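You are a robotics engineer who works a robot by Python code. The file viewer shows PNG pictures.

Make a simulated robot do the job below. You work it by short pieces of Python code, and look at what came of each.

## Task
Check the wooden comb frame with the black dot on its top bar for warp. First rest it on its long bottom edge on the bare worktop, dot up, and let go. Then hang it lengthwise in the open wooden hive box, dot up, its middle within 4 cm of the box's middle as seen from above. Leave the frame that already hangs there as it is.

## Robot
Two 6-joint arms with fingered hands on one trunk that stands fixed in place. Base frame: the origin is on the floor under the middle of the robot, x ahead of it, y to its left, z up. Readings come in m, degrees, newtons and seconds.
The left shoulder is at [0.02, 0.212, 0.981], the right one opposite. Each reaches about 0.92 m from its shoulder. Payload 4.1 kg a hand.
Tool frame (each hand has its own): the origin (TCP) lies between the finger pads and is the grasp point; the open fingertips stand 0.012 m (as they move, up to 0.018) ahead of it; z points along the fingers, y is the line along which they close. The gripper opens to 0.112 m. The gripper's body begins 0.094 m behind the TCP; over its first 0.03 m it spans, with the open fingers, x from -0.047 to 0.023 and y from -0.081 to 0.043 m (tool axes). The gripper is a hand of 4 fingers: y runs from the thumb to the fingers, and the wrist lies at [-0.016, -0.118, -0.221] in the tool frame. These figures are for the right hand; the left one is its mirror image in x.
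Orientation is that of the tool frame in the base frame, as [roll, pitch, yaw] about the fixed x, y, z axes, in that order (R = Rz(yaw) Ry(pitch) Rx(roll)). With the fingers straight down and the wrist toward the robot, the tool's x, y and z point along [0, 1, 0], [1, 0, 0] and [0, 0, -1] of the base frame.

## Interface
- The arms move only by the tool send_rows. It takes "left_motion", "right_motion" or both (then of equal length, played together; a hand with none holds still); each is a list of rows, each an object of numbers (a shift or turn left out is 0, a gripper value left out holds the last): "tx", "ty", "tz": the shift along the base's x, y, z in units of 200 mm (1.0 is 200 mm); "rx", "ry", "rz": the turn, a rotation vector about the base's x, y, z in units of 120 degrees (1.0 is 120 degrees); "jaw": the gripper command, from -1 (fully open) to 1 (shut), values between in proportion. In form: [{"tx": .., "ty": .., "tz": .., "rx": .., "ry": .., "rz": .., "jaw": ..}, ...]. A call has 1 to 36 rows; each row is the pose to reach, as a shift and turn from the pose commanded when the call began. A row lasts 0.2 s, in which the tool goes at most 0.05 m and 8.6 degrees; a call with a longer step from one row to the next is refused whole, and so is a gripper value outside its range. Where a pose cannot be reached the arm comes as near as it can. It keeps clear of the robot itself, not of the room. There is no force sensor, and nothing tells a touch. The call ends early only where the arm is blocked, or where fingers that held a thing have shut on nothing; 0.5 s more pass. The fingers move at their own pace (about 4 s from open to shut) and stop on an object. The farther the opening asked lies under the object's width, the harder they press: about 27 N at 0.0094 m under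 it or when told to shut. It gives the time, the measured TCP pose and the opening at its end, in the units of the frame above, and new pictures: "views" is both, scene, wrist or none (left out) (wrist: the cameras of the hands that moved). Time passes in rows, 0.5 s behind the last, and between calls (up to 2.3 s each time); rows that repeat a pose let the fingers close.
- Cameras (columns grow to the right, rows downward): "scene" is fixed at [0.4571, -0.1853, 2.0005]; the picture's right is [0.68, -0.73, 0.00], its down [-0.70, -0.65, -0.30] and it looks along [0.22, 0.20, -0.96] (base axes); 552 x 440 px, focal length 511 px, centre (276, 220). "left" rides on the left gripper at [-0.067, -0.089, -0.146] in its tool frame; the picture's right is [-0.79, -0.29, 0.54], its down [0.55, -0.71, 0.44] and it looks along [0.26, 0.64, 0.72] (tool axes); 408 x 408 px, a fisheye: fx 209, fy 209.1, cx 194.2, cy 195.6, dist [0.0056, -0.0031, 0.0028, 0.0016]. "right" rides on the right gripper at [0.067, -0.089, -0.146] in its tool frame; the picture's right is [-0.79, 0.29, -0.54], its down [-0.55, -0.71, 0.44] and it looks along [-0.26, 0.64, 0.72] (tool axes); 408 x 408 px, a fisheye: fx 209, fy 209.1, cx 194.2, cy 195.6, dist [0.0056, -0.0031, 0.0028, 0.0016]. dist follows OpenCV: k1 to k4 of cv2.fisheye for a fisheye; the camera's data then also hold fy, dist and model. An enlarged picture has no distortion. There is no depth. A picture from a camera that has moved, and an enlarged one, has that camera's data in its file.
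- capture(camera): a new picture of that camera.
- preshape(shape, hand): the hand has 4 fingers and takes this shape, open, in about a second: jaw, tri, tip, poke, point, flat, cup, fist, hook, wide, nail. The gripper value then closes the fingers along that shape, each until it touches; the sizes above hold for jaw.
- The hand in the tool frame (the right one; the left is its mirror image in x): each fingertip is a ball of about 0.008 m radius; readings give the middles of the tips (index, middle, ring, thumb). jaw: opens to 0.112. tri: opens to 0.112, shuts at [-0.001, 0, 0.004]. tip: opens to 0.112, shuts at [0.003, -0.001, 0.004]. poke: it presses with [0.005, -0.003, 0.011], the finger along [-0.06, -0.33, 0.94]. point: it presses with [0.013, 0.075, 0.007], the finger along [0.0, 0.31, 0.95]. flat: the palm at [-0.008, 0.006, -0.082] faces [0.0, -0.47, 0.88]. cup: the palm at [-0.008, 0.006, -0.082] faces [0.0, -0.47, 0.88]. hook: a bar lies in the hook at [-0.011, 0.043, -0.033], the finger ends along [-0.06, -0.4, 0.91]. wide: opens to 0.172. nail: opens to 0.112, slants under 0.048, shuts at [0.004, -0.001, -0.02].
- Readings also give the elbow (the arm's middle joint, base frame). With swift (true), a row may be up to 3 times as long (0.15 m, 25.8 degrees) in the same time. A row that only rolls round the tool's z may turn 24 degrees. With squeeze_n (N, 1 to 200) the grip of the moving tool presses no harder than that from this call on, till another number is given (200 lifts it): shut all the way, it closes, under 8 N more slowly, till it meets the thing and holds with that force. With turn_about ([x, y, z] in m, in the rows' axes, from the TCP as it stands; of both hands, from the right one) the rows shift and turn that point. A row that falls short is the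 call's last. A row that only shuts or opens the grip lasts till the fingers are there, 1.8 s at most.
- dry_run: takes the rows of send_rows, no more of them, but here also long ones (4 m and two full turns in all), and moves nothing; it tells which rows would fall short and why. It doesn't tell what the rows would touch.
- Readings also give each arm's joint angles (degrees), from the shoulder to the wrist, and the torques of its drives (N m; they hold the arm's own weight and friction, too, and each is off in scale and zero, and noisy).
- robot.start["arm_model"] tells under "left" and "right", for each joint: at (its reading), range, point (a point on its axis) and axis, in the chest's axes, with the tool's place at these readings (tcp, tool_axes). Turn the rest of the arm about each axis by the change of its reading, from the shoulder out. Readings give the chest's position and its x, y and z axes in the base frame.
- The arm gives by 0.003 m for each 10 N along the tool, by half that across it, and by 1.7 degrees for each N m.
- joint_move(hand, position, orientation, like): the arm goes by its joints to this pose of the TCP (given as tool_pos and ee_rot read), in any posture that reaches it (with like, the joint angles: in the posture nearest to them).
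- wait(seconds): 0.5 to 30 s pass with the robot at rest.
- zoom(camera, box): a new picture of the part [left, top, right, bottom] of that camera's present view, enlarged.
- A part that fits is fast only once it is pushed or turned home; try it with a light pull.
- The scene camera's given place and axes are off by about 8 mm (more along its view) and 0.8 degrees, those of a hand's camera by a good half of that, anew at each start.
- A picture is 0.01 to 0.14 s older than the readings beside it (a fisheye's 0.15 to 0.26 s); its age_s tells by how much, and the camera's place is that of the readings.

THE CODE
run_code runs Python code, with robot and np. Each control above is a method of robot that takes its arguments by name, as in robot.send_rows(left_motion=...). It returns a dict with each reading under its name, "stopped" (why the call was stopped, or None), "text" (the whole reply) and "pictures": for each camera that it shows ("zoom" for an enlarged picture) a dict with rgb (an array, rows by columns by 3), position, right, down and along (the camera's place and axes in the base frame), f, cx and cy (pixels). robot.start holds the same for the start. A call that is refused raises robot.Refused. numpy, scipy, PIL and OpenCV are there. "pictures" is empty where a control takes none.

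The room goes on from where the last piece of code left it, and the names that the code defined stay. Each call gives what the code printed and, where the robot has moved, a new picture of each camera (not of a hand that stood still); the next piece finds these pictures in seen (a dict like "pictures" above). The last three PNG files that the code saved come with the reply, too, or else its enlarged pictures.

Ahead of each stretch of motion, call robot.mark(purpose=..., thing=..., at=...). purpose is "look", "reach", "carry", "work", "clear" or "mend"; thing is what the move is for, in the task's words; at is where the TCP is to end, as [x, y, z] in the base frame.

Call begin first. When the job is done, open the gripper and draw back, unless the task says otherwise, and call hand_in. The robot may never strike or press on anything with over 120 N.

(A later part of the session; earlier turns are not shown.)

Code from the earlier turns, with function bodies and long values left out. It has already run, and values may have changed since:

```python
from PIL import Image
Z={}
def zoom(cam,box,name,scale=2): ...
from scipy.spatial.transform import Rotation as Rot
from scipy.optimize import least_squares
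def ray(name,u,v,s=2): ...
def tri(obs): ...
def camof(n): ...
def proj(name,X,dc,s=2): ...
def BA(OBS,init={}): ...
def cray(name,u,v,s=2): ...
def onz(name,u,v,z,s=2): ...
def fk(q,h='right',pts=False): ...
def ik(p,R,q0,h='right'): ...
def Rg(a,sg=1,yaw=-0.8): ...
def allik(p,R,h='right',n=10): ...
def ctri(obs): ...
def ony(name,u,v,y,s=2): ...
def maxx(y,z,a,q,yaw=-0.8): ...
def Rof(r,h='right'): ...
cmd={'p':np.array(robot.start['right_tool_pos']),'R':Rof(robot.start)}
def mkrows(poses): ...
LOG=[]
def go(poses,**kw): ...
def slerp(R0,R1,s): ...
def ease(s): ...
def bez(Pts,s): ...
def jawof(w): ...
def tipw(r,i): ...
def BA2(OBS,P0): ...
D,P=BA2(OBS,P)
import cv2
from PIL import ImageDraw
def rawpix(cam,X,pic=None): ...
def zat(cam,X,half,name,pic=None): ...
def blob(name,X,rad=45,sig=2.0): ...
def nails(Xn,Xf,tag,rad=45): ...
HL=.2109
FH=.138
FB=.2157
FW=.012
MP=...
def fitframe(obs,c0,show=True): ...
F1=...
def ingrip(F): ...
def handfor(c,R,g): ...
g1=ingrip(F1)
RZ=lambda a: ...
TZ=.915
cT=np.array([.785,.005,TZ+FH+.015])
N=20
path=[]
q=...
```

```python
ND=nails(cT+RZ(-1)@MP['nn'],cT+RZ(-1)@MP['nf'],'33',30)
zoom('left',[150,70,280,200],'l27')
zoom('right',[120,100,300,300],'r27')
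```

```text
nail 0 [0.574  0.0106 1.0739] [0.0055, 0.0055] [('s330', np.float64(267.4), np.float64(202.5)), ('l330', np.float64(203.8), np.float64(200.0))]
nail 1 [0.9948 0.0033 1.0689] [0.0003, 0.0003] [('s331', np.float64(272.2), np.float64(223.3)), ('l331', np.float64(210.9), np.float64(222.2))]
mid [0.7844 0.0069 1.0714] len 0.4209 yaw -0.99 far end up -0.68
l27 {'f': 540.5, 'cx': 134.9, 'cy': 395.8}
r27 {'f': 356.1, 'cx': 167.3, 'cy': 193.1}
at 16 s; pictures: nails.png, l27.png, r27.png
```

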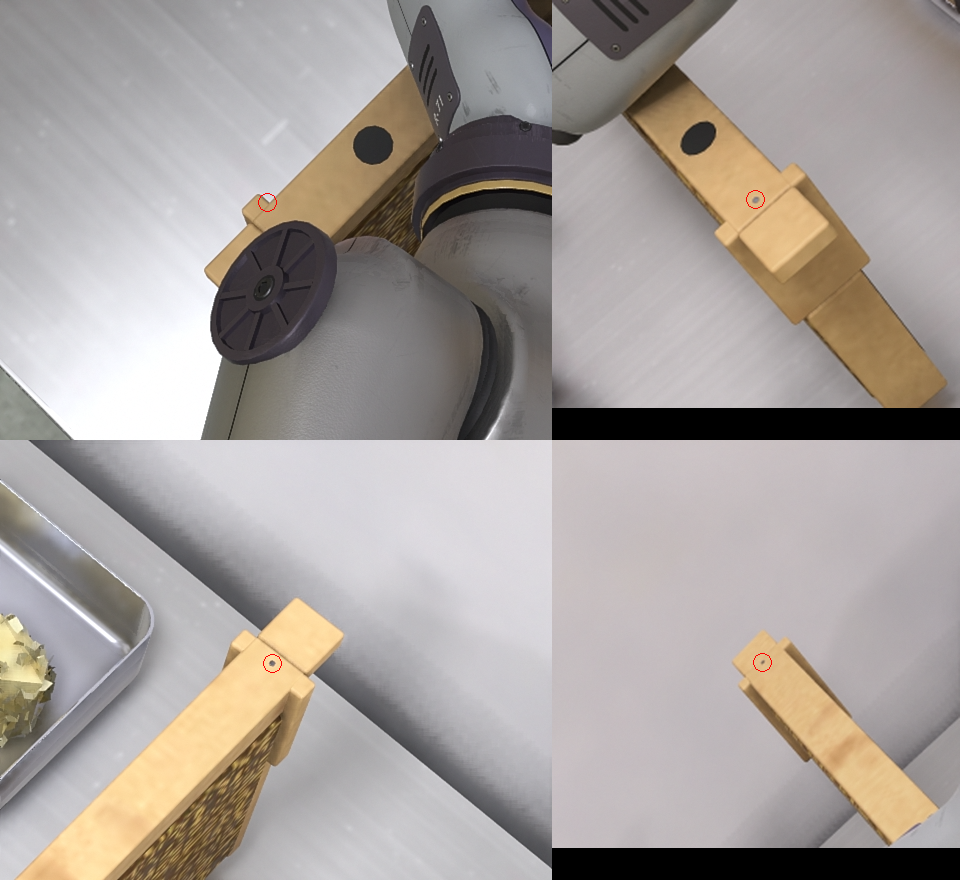

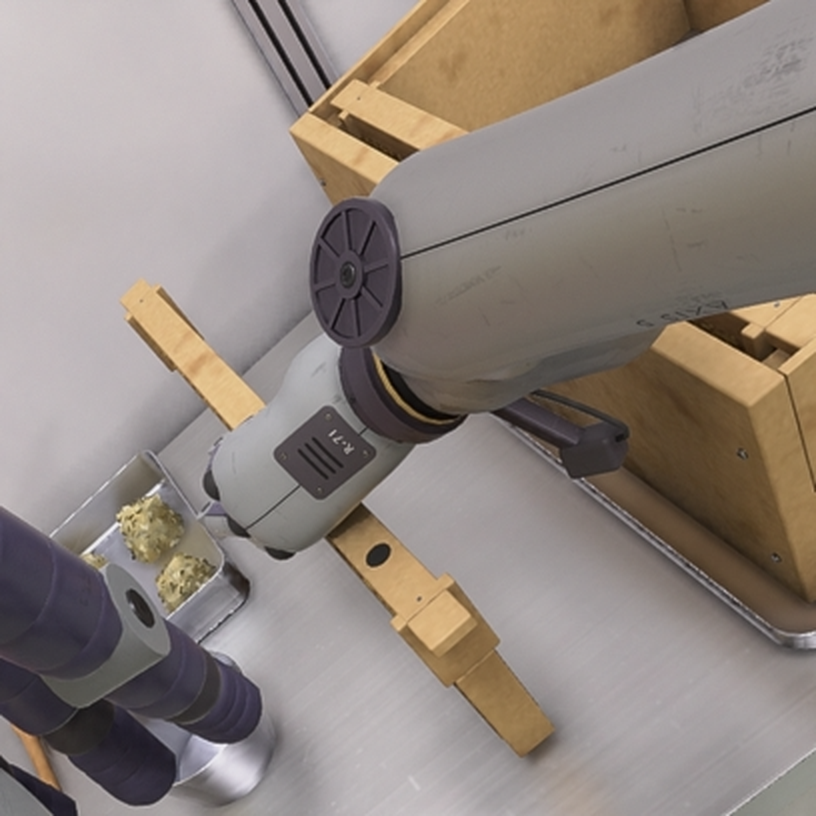

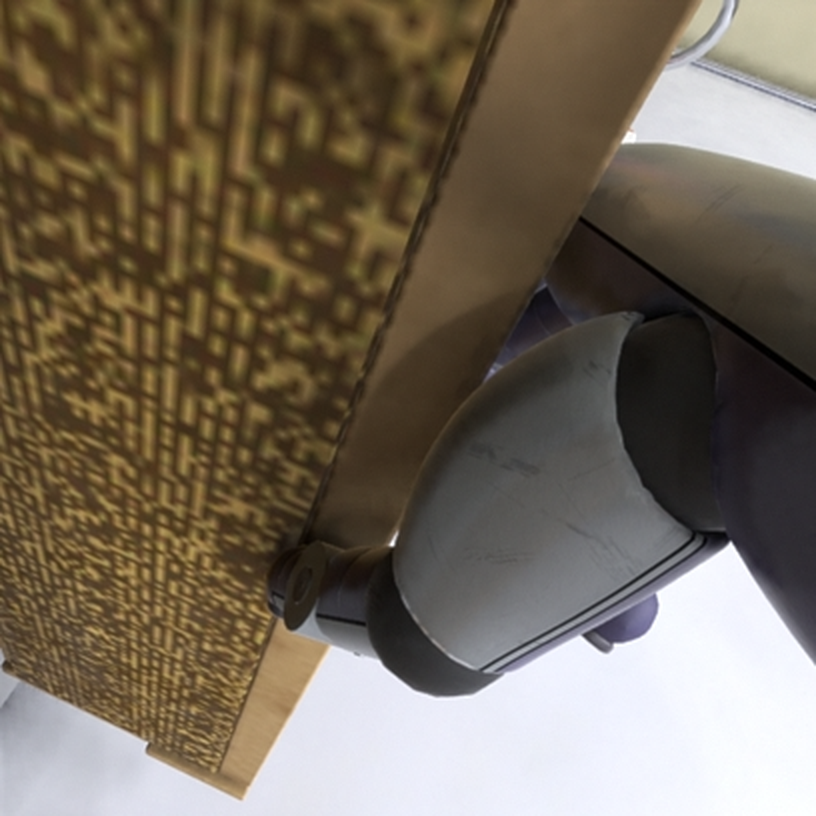

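```python
F2=fitframe([('dot','s330',745,291),('dot','l330',293,276),('nn','l330',407.6,400),('nf','s331',544.4,446.6),('nf','l331',421.8,444.4),('fnl','l27',521,759),('fnr','l27',556,730)],cT)
zoom('right',[55,240,135,345],'r28')
zoom('scene',[400,135,480,200],'s28')
zoom('scene',[262,290,352,362],'s29')
```

```text
centre [0.7842 0.0042 1.07  ] rpy [-1.03  0.39 -0.26] res [-1.6 -2.2  0.9 -0.2  1.5 -0.6 -0.2 -1.   1.6 -0.4 -0.1 -0.3 -0.2 -0.2]
{'fnl': [0.5676, 0.0147, 0.9333], 'fnr': [0.5675, -0.0093, 0.9338], 'ffl': [0.999, 0.0128, 0.9304], 'ffr': [0.9989, -0.0112, 0.9308]}
r28 {'f': 481.5, 'cx': 515.1, 'cy': -107.0}
s28 {'f': 3461.0, 'cx': -834.2, 'cy': 575.4}
s29 {'f': 3124.6, 'cx': 86.6, 'cy': -427.8}
at 16 s; pictures: r28.png, s28.png, s29.png
```

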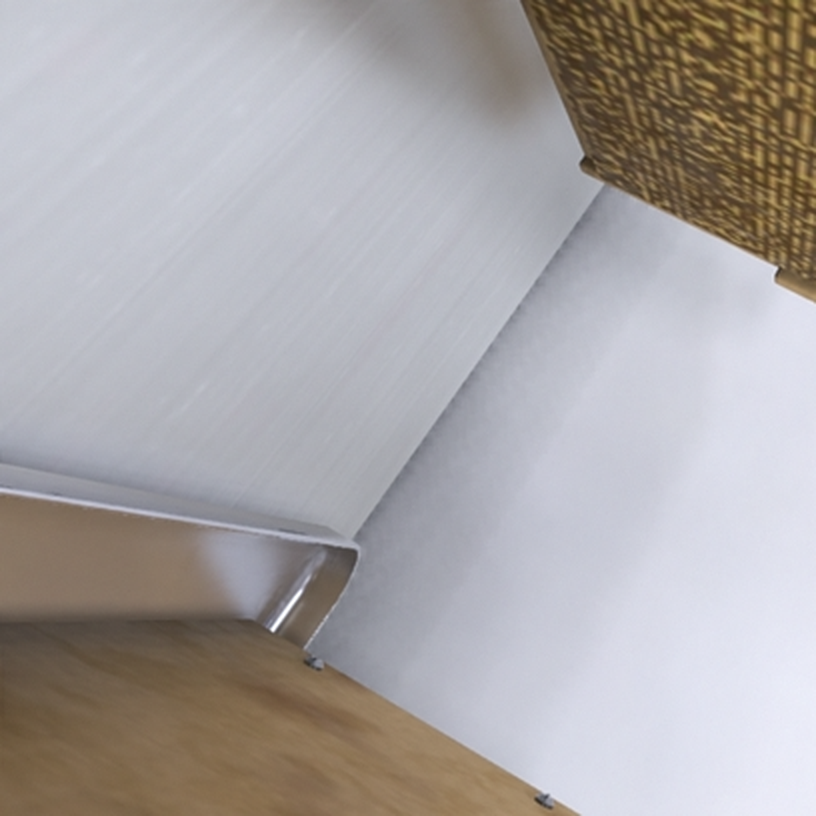

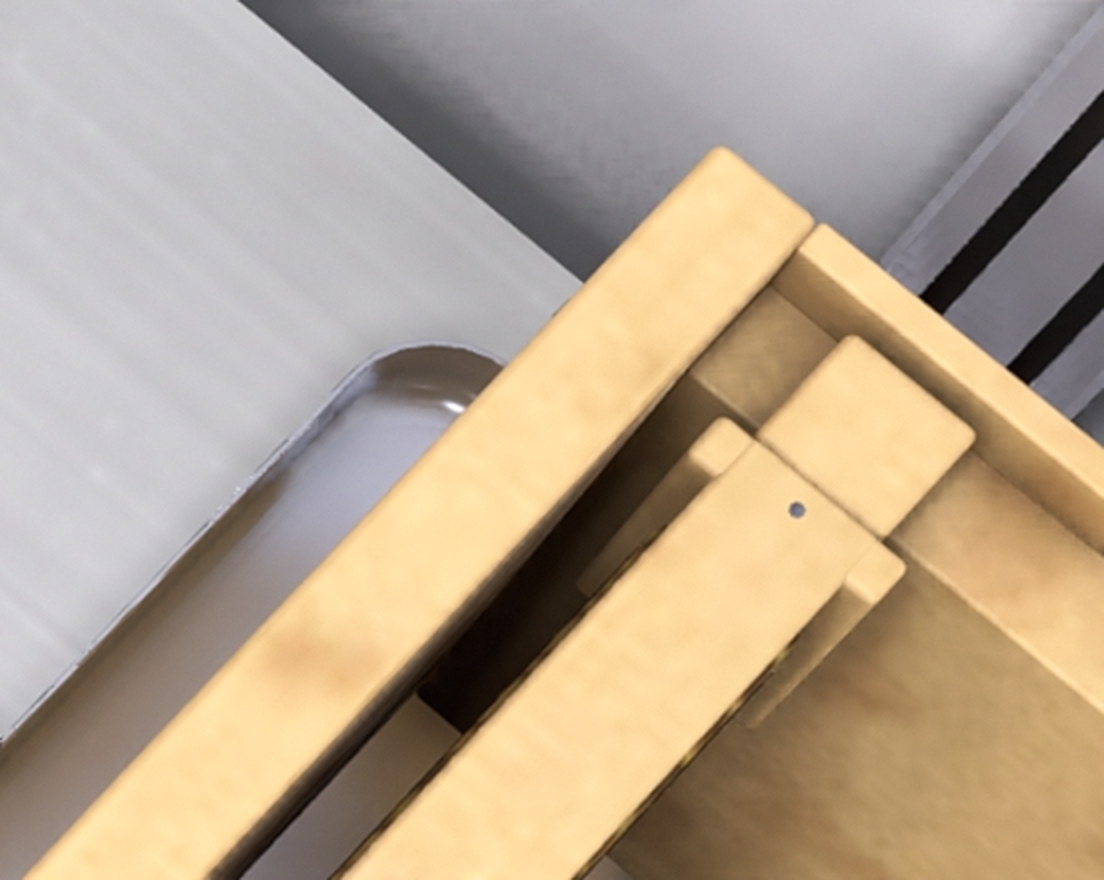

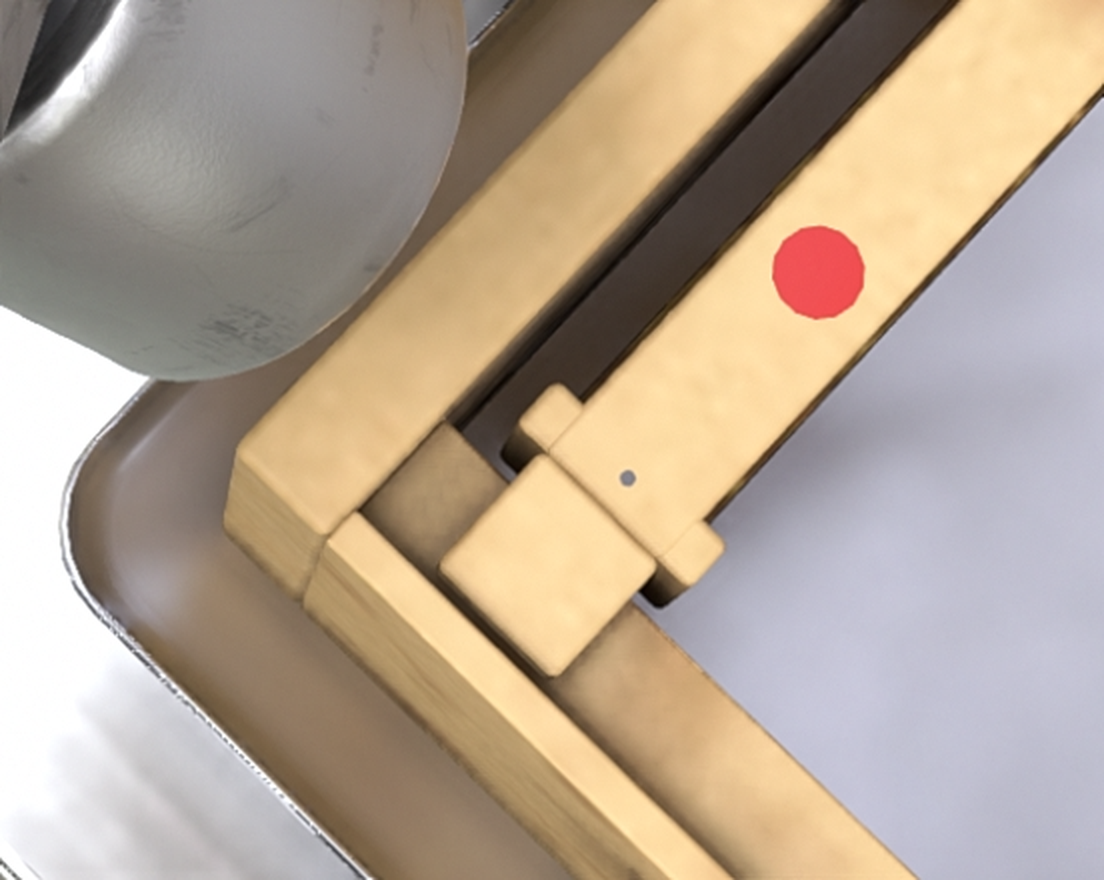

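```python
o,d1=cray('s28',240,1);_,d2=cray('s28',582,282); n=np.cross(d1,d2)
for uv in((600,190),(480,360),(360,535)):
    o2,d=cray('r28',*uv); print('table back edge',o2+d*(n@(o-o2))/(n@d))
o2,d=cray('r28',580,168); print('far foot',o2+d*(0.992-o2[0])/d[0])
RED=[onz('s29',627.5,478,1.0637),onz('s28',797,510,1.0637)]; print('red nails',RED)
print('near rim in',onz('s29',360,511,1.0655),onz('s29',725,877,1.0655),'far rim in',onz('s28',799,251,1.0655),onz('s28',1102,497,1.0655))
print('lug ends',onz('s29',495,625,1.0637),onz('s28',915,382,1.0637))
print('ledge',onz('s29',448,422,1.054),onz('s29',912,877,1.054),onz('s28',692,372,1.054),onz('s28',1102,715,1.054))
print('ledge s4',onz('s4',590,860,1.054),onz('s4',440,715,1.054),onz('s4',1102,172,1.054),onz('s4',905,0,1.054))
```

```text
table back edge [1.0944 0.0055 0.9091]
table back edge [ 1.0929 -0.0695  0.9096]
table back edge [ 1.0909 -0.1305  0.9112]
far foot [ 0.992  -0.0102  0.9291]
red nails [array([ 0.5743, -0.1925,  1.0637]), array([ 0.9957, -0.1997,  1.0637])]
near rim in [ 0.5438 -0.167   1.0655] [ 0.5416 -0.2403  1.0655] far rim in [ 1.0277 -0.1751  1.0655] [ 1.0269 -0.231   1.0655]
lug ends [ 0.5453 -0.1923  1.0637] [ 1.0238 -0.2001  1.0637]
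ledge [ 0.5632 -0.1675  1.054 ] [ 0.5611 -0.2609  1.054 ] [ 1.0081 -0.1751  1.054 ] [ 1.006  -0.2519  1.054 ]
ledge s4 [ 0.5587 -0.4349  1.054 ] [ 0.56  -0.342  1.054] [ 1.0017 -0.4229  1.054 ] [ 1.0085 -0.2917  1.054 ]
at 16 s; pictures: none, as the robot has not moved
```

```python
X=onz('s5',742,649,.913); print(X)
a=zat('scene',X,36,'s34'); b=zat('left',X,18,'l34')
def stretch(p):
    g=p['rgb'].astype(np.float32).mean(2); h=cv2.GaussianBlur(g,(0,0),1.2)-cv2.GaussianBlur(g,(0,0),12); return np.clip(128+h*14,0,255).astype(np.uint8)
for n in('s34','l34'):
    im=Image.fromarray(stretch(Z[n])); im.resize((im.width*2,im.height*2),Image.LANCZOS).save(n+'.png'); print(n,proj(n,X,D[n[0]])[0])
```

```text
[0.6179 0.0696 0.913 ]
s34 [561.9265 440.5179]
l34 [406.8478 417.5463]
at 16 s; pictures: s34.png, l34.png
```

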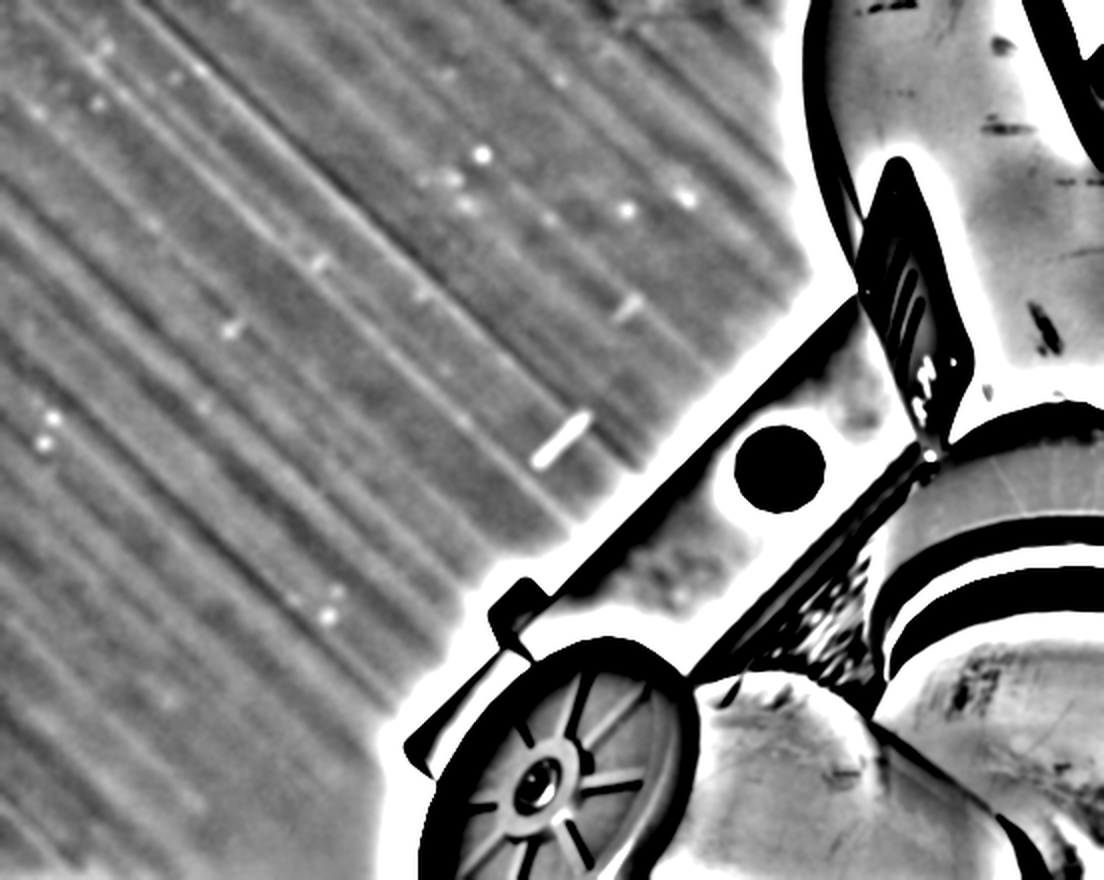

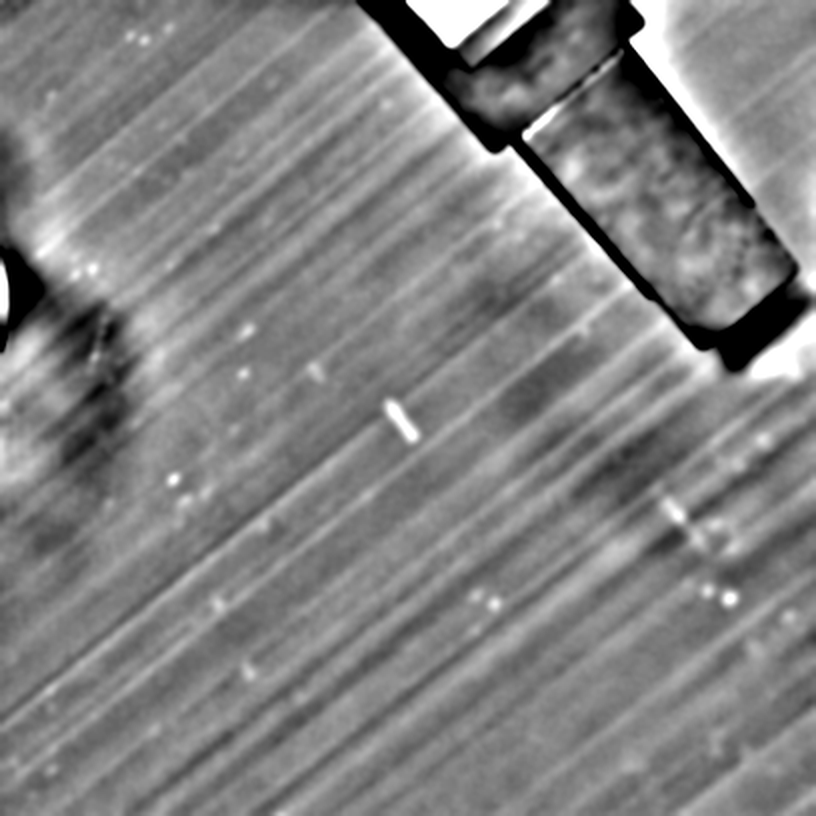

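```python
for a,b in(((561,439),(402,421)),((483,155),(173.5,480)),((627,210),(244,374)),((328,616),(494,604))): print(ctri([('s34',*a),('l34',*b)]))
```

```text
(array([0.6181, 0.0704, 0.9127]), [0.0005, 0.0005])
(array([0.6466, 0.1185, 0.9127]), [0.0007, 0.0007])
(array([0.657 , 0.0919, 0.9128]), [0.0006, 0.0006])
(array([0.5665, 0.078 , 0.9127]), [0.0006, 0.0006])
at 16 s; pictures: none, as the robot has not moved
```

```python
TZ=.9127; g2=ingrip(F2); c1=np.array([F2[0][0],F2[0][1],TZ+FH-.001]); N=6
path=[handfor(F2[0]+(c1-F2[0])*ease(i/N),slerp(F2[1],RZ(-.26),ease(min(1,i/4))),g2) for i in range(1,N+1)]
robot.mark(purpose='carry',thing='comb frame with the black dot',at=path[-1][0].tolist())
r=go(path)
```

```text
stopped None clock 17.1
pos [0.7568, 0.0057, 1.0362] err [ 0.0014 -0.0016  0.0015] roterr [-0.14  0.   -0.35]
grip_width 0.0194
fingertips [[0.0077, 0.0181, 0.0035], [-0.0112, 0.0147, 0.003], [-0.0281, -0.024, -0.0624], [0.0004, -0.0182, 0.0024]]
joint angles [-21.2, 47.6, 0.0, 64.5, 37.4, 12.9, -140.5]
joint torques [-7.21, -20.6, -0.12, -8.01, -0.32, -0.89, -0.09]
at 17 s; pictures: scene, right
```

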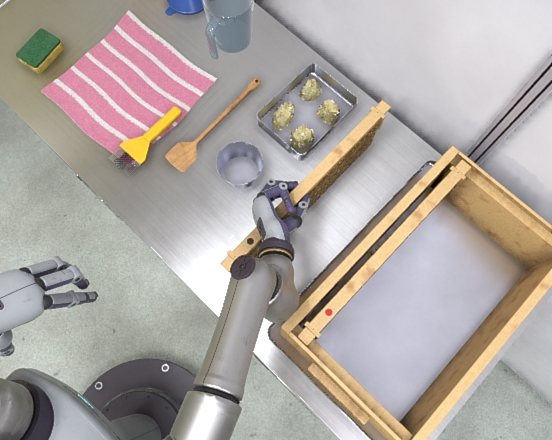

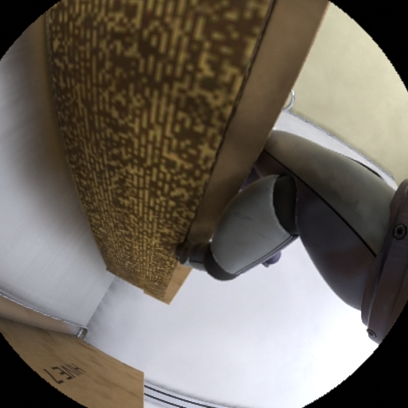

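```python
def dotpix(name,X):
    p=Z[name]; uv=proj(name,np.array(X),D[name[0]],1)[0]; g=cv2.GaussianBlur(p['rgb'][...,0].astype(np.float32),(0,0),.7)
    n,lab,st,ce=cv2.connectedComponentsWithStats((g<105).astype(np.uint8)); k=[i for i in range(1,n) if 60<st[i,4]<4000]
    i=min(k,key=lambda i:np.linalg.norm(ce[i]-uv)); return ce[i]+.5
def look(c,R,tag,rad=14):
    obs=[];M=Image.new('RGB',(960,880))
    for i,ks in enumerate((('dot','nn'),('nf',))):
        for j,(cam,half) in enumerate((('scene',40),('left',24))):
            n=f'{cam[0]}{tag}{i}'; p=zat(cam,c+R@MP[ks[-1]]-[0,0,.03],half,n); im=Image.fromarray(p['rgb']); d=ImageDraw.Draw(im)
            for k in ks:
                X=c+R@MP[k]
                try: uv=dotpix(n,X) if k=='dot' else blob(n,X,rad,2.0 if cam=='scene' or i==0 else 1.2)[0]
                except Exception as e: continue
                if np.isfinite(uv).all(): obs.append((k,n,round(float(2*uv[0]),1),round(float(2*uv[1]),1))); d.ellipse([uv[0]-8,uv[1]-8,uv[0]+8,uv[1]+8],outline=(255,0,0))
            for k in('fnl','fnr','ffl','ffr'):
                uv=proj(n,c+R@MP[k],D[n[0]],1)[0]; d.ellipse([uv[0]-2,uv[1]-2,uv[0]+2,uv[1]+2],fill=(0,0,255))
            M.paste(im,(552*j,440*i))
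    M.save('look.png'); print(obs); return obs
ob=look(c1+[0,0,.001],RZ(-.26),'35')
zoom('right',[120,100,300,300],'r35')
```

```text
[('dot', 's350', 720.4, 234.1), ('nn', 's350', 551.5, 404.9), ('dot', 'l350', 196.2, 201.5), ('nn', 'l350', 311.1, 325.0), ('nf', 's351', 595.2, 364.8), ('nf', 'l351', 359.7, 353.8)]
r35 {'f': 356.1, 'cx': 167.3, 'cy': 193.1}
at 17 s; pictures: look.png, r35.png
```

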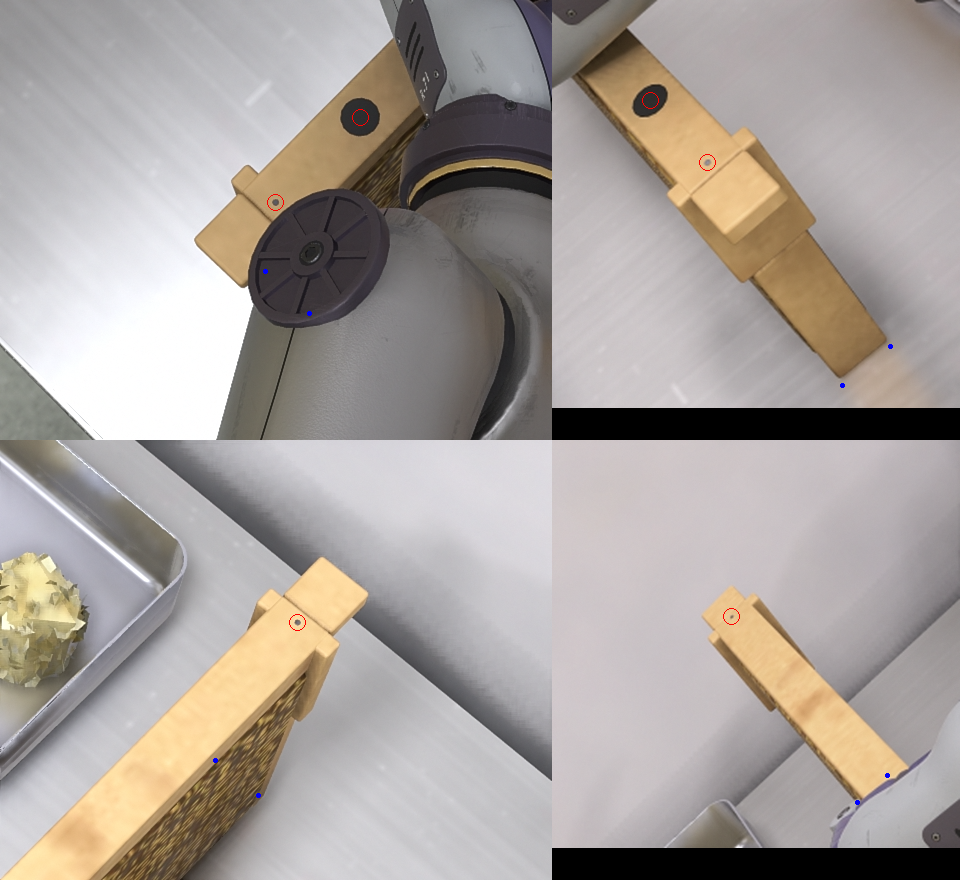

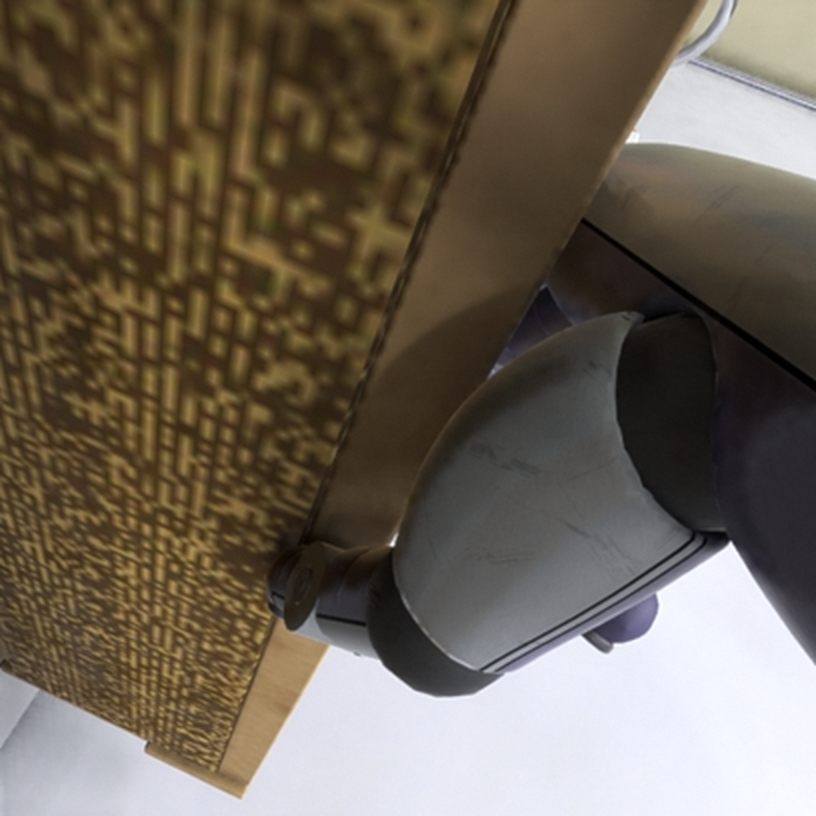

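```python
F3=fitframe(ob+[('fnl','l350',2*(839-552),2*378),('fnr','l350',2*(887-552),2*340)],c1)
g3=ingrip(F3); P3=cmd['p'].copy(); R3=cmd['R'].copy()
assert abs(Rot.from_matrix(F3[1]).as_euler('xyz',degrees=True)[0])<2
R4=Rot.from_euler('y',2.2,degrees=True).as_matrix()@R3; UP=P3+[-.005,0,.05]; jo=jawof(.06); N=6
robot.mark(purpose='clear',thing='comb frame with the black dot',at=UP.tolist())
r=go([(P3,R3,jo)]+[(P3+(UP-P3)*ease(i/N),slerp(R3,R4,ease(i/N)),jo) for i in range(1,N+1)])
```

```text
centre [0.7852 0.0042 1.0535] rpy [-0.28  0.13 -0.23] res [-1.5 -1.3 -1.8 -1.   1.6 -1.   1.9 -0.7  1.2 -3.3  3.1  0.9  0.5  0.8  0.4  0.2]
{'fnl': [0.5693, 0.0164, 0.916], 'fnr': [0.5692, -0.0076, 0.9161], 'ffl': [1.0007, 0.0147, 0.915], 'ffr': [1.0006, -0.0093, 0.9151]}
stopped None clock 20.2
pos [0.75, 0.0071, 1.0842] err [-0.0004 -0.0002 -0.0005] roterr [ 0.09  0.01 -0.1 ]
grip_width 0.0595
fingertips [[0.0091, 0.0365, 0.0053], [-0.0113, 0.0374, 0.0051], [-0.0273, -0.0216, -0.0472], [-0.0001, -0.0391, 0.004]]
joint angles [-24.0, 45.1, 0.0, 62.1, 18.4, 17.5, -118.8]
joint torques [-7.45, -19.29, -0.13, -7.2, -0.58, -1.12, 0.13]
at 20 s; pictures: scene, right
```

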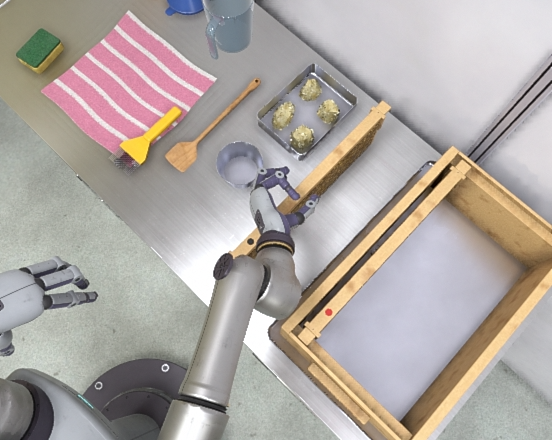

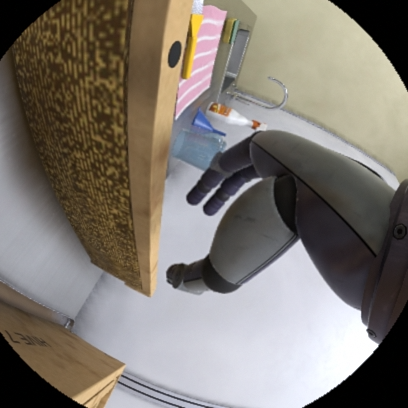

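```python
ob=look(F3[0],F3[1],'36')
zoom('right',[20,60,220,320],'r36')
zoom('scene',[210,85,410,275],'s36')
```

```text
[('dot', 's360', 724.2, 237.6), ('nn', 's360', 554.1, 407.2), ('dot', 'l360', 219.1, 203.2), ('nn', 'l360', 334.0, 327.2), ('nf', 's361', 587.7, 378.9), ('nf', 'l361', 365.6, 355.7)]
r36 {'f': 203.8, 'cx': 328.4, 'cy': 216.5}
s36 {'f': 1184.0, 'cx': 197.3, 'cy': 312.6}
at 20 s; pictures: look.png, r36.png, s36.png
```

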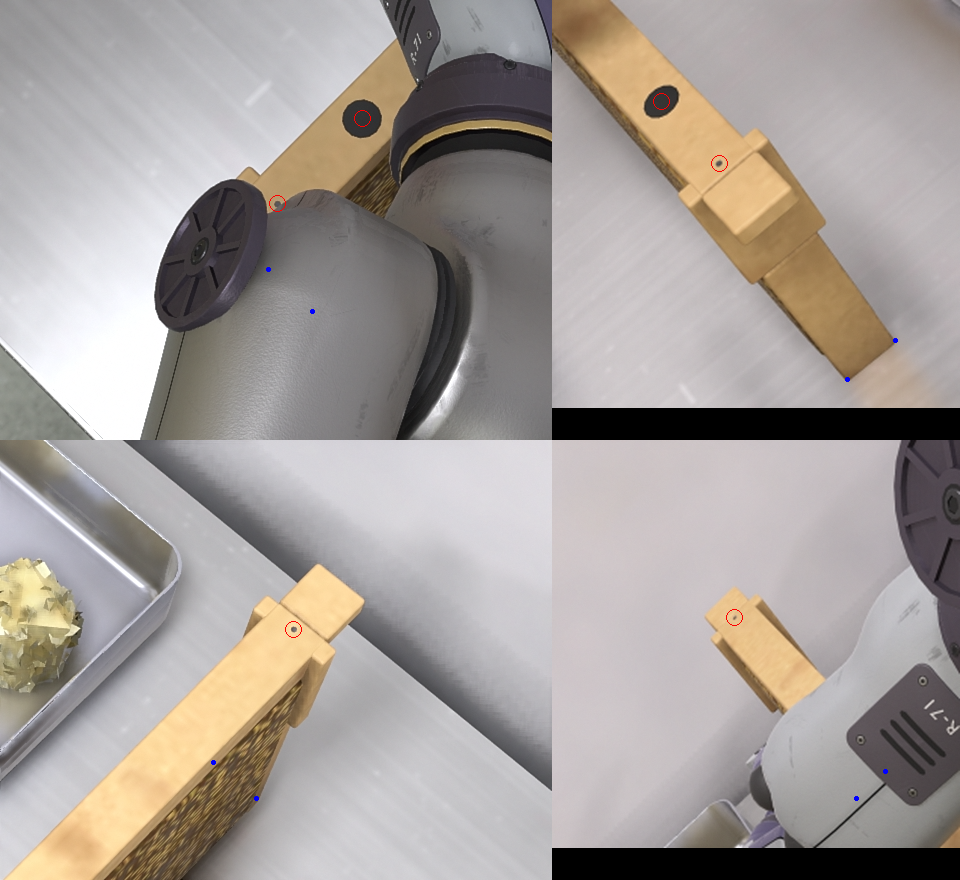

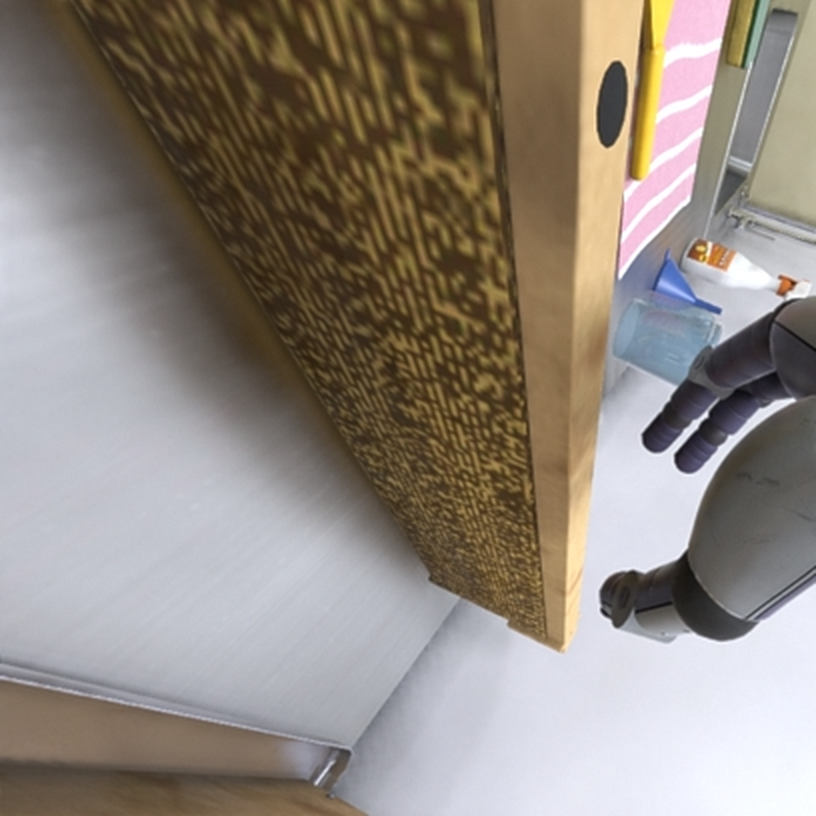

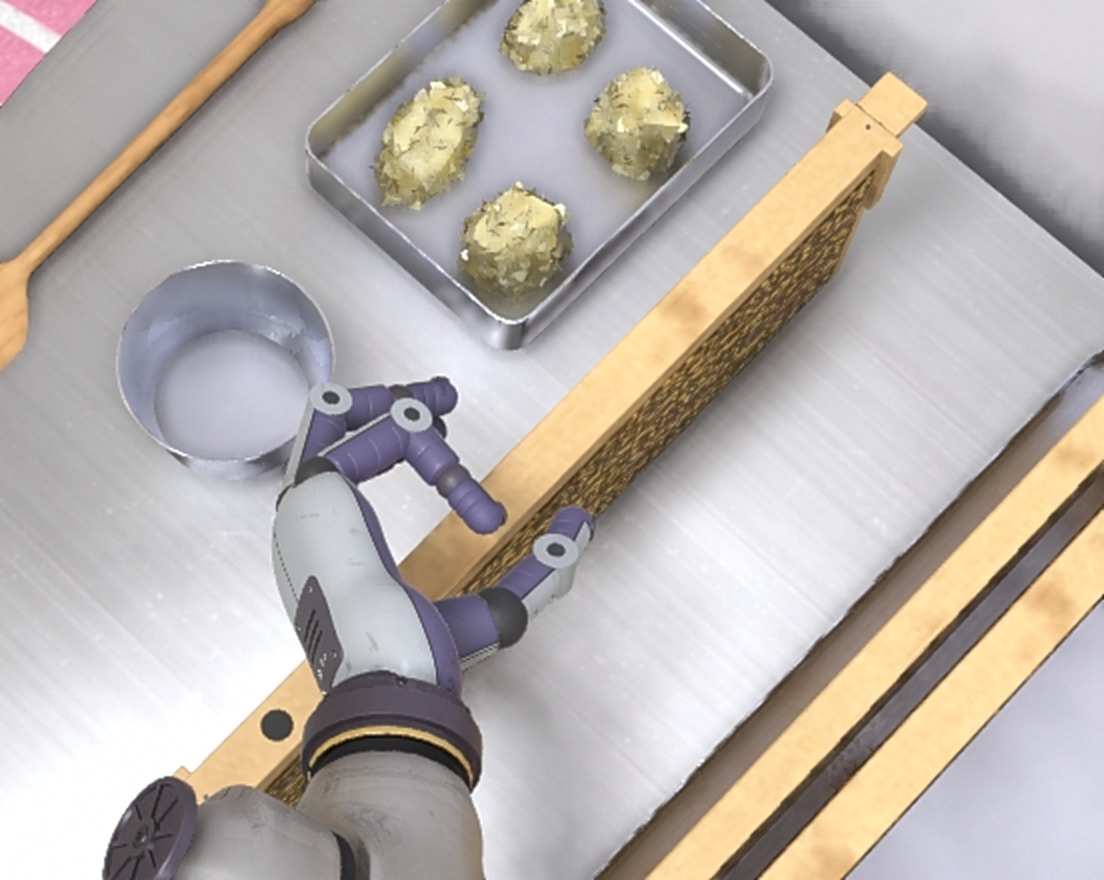

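```python
F4=fitframe(ob+[('fnl','l360',2*(848-552),2*379),('fnr','l360',2*(896-552),2*341)],c1)
G2=np.array([.7545,.0055,1.034])
def boxc(y,z): return np.array([.7857+(y+.171)*.0175,y,z])
qq=np.array([-3,42,0,24,26,63,-120.])
for nm,g in(('as gripped',(R4.T@(F4[0]-G2),R4.T@F4[1])),('pivoted',g3)):
    for y,z in((-.26,1.225),(-.26,1.21),(-.28,1.21),(-.305,1.21),(-.28,1.2),(-.305,1.2),(-.305,1.17)):
        p,R=handfor(boxc(y,z),RZ(-1),g); q,e=ik(p,R,qq); print(nm,y,z,p,q.round(0),round(e,1))
```

```text
centre [0.7856 0.0036 1.052 ] rpy [-0.09  0.06 -0.26] res [-1.4 -1.3 -0.2 -0.1  0.7 -0.4  1.  -0.5  0.3 -1.6  1.8  0.1  0.5  0.7  0.3  0.3]
{'fnl': [0.5698, 0.0163, 0.9142], 'fnr': [0.5697, -0.0077, 0.9142], 'ffl': [1.0012, 0.0144, 0.9137], 'ffr': [1.0011, -0.0096, 0.9138]}
as gripped -0.26 1.225 [ 0.7531 -0.2576  1.207 ] [  -3.   49.    0.    8.   24.   71. -122.] 0.0
as gripped -0.26 1.21 [ 0.7531 -0.2576  1.192 ] [  -2.   43.    0.   25.   26.   62. -127.] 0.0
as gripped -0.28 1.21 [ 0.7528 -0.2776  1.192 ] [  -0.   46.    0.   18.   27.   67. -126.] 0.0
as gripped -0.305 1.21 [ 0.7523 -0.3026  1.192 ] [   2.   50.    0.    7.   28.   73. -125.] 2.4
as gripped -0.28 1.2 [ 0.7528 -0.2776  1.182 ] [   0.   43.    0.   25.   28.   63. -129.] 0.0
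as gripped -0.305 1.2 [ 0.7523 -0.3026  1.182 ] [   3.   48.    0.   12.   28.   71. -127.] 0.0
as gripped -0.305 1.17 [ 0.7523 -0.3026  1.152 ] [   4.   42.    0.   31.   32.   60. -135.] 0.0
pivoted -0.26 1.225 [ 0.7543 -0.2565  1.2061] [  -3.   43.    0.   25.   27.   61. -128.] 0.0
pivoted -0.26 1.21 [ 0.7543 -0.2565  1.1911] [  -2.   40.    0.   32.   29.   57. -131.] 0.0
pivoted -0.28 1.21 [ 0.754  -0.2765  1.1911] [   0.   42.    0.   27.   30.   60. -131.] 0.0
pivoted -0.305 1.21 [ 0.7536 -0.3015  1.1911] [   3.   45.    0.   18.   30.   66. -130.] 0.0
pivoted -0.28 1.2 [ 0.754  -0.2765  1.1811] [   1.   41.    0.   31.   31.   58. -134.] 0.0
pivoted -0.305 1.2 [ 0.7536 -0.3015  1.1811] [   3.   43.    0.   24.   32.   63. -133.] 0.0
pivoted -0.305 1.17 [ 0.7536 -0.3015  1.1511] [   4.   40.    0.   35.   35.   57. -140.] 0.0
at 20 s; pictures: none, as the robot has not moved
```

```python
robot.wait(seconds=2.0)
ob2=look(F3[0],F3[1],'37')
dev=max(np.hypot(a[2]-b[2],a[3]-b[3]) for a,b in zip(ob,ob2)); print('largest shift, px',dev); assert dev<4
robot.mark(purpose='reach',thing='comb frame with the black dot',at=G2.tolist())
N=7; p0=cmd['p'].copy()
r=go([(p0+(G2-p0)*ease(i/N),R4,jawof(.06-.012*i/N)) for i in range(1,N+1)]+[(G2,R4,1.0)])
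```

```text
[('dot', 's370', 724.2, 237.6), ('nn', 's370', 554.4, 407.5), ('dot', 'l370', 219.3, 203.6), ('nn', 'l370', 334.2, 327.6), ('nf', 's371', 587.6, 378.9), ('nf', 'l371', 365.7, 355.7)]
largest shift, px 0.44721359549998335
stopped None clock 25.8
pos [0.7555, 0.0056, 1.0331] err [ 0.001   0.0001 -0.0009] roterr [-0.05 -0.12 -0.16]
grip_width 0.0195
fingertips [[0.0078, 0.0186, 0.0042], [-0.0104, 0.0155, 0.0039], [-0.0271, -0.0231, -0.0541], [-0.0003, -0.0193, 0.0027]]
joint angles [-21.3, 47.7, 0.0, 64.1, 32.1, 14.5, -134.1]
joint torques [-7.55, -19.37, -0.06, -6.57, -0.29, -0.66, 0.18]
at 26 s; pictures: scene, right, look.png
```

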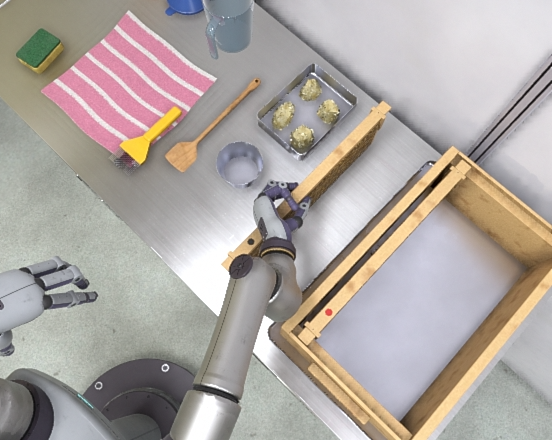

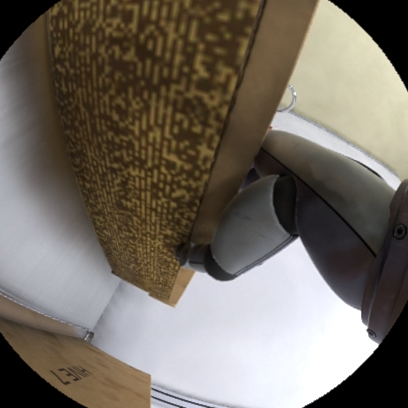

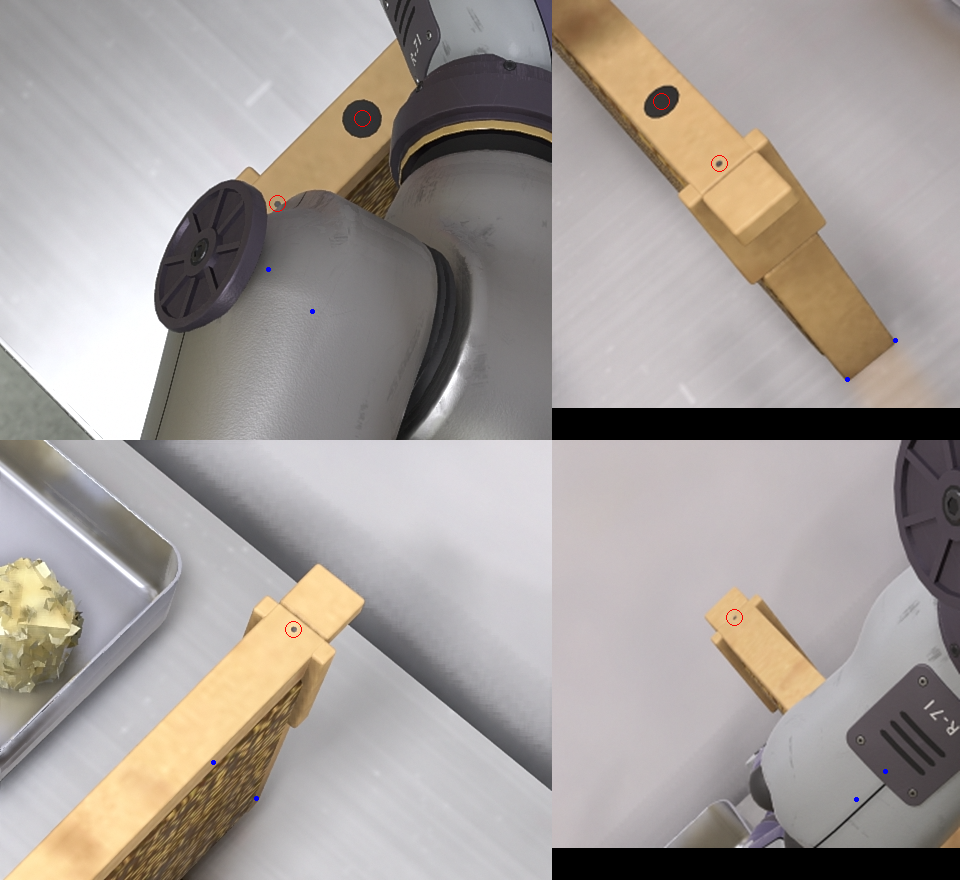

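```python
ob=look(F4[0],F4[1],'38')
zoom('right',[120,100,300,300],'r38')
```

```text
[('dot', 's380', 716.6, 240.6), ('nn', 's380', 544.5, 408.3), ('dot', 'l380', 222.9, 199.9), ('nn', 'l380', 338.0, 323.6), ('nf', 's381', 591.0, 370.1), ('nf', 'l381', 367.8, 353.2)]
r38 {'f': 356.1, 'cx': 167.3, 'cy': 193.1}
at 26 s; pictures: look.png, r38.png
```

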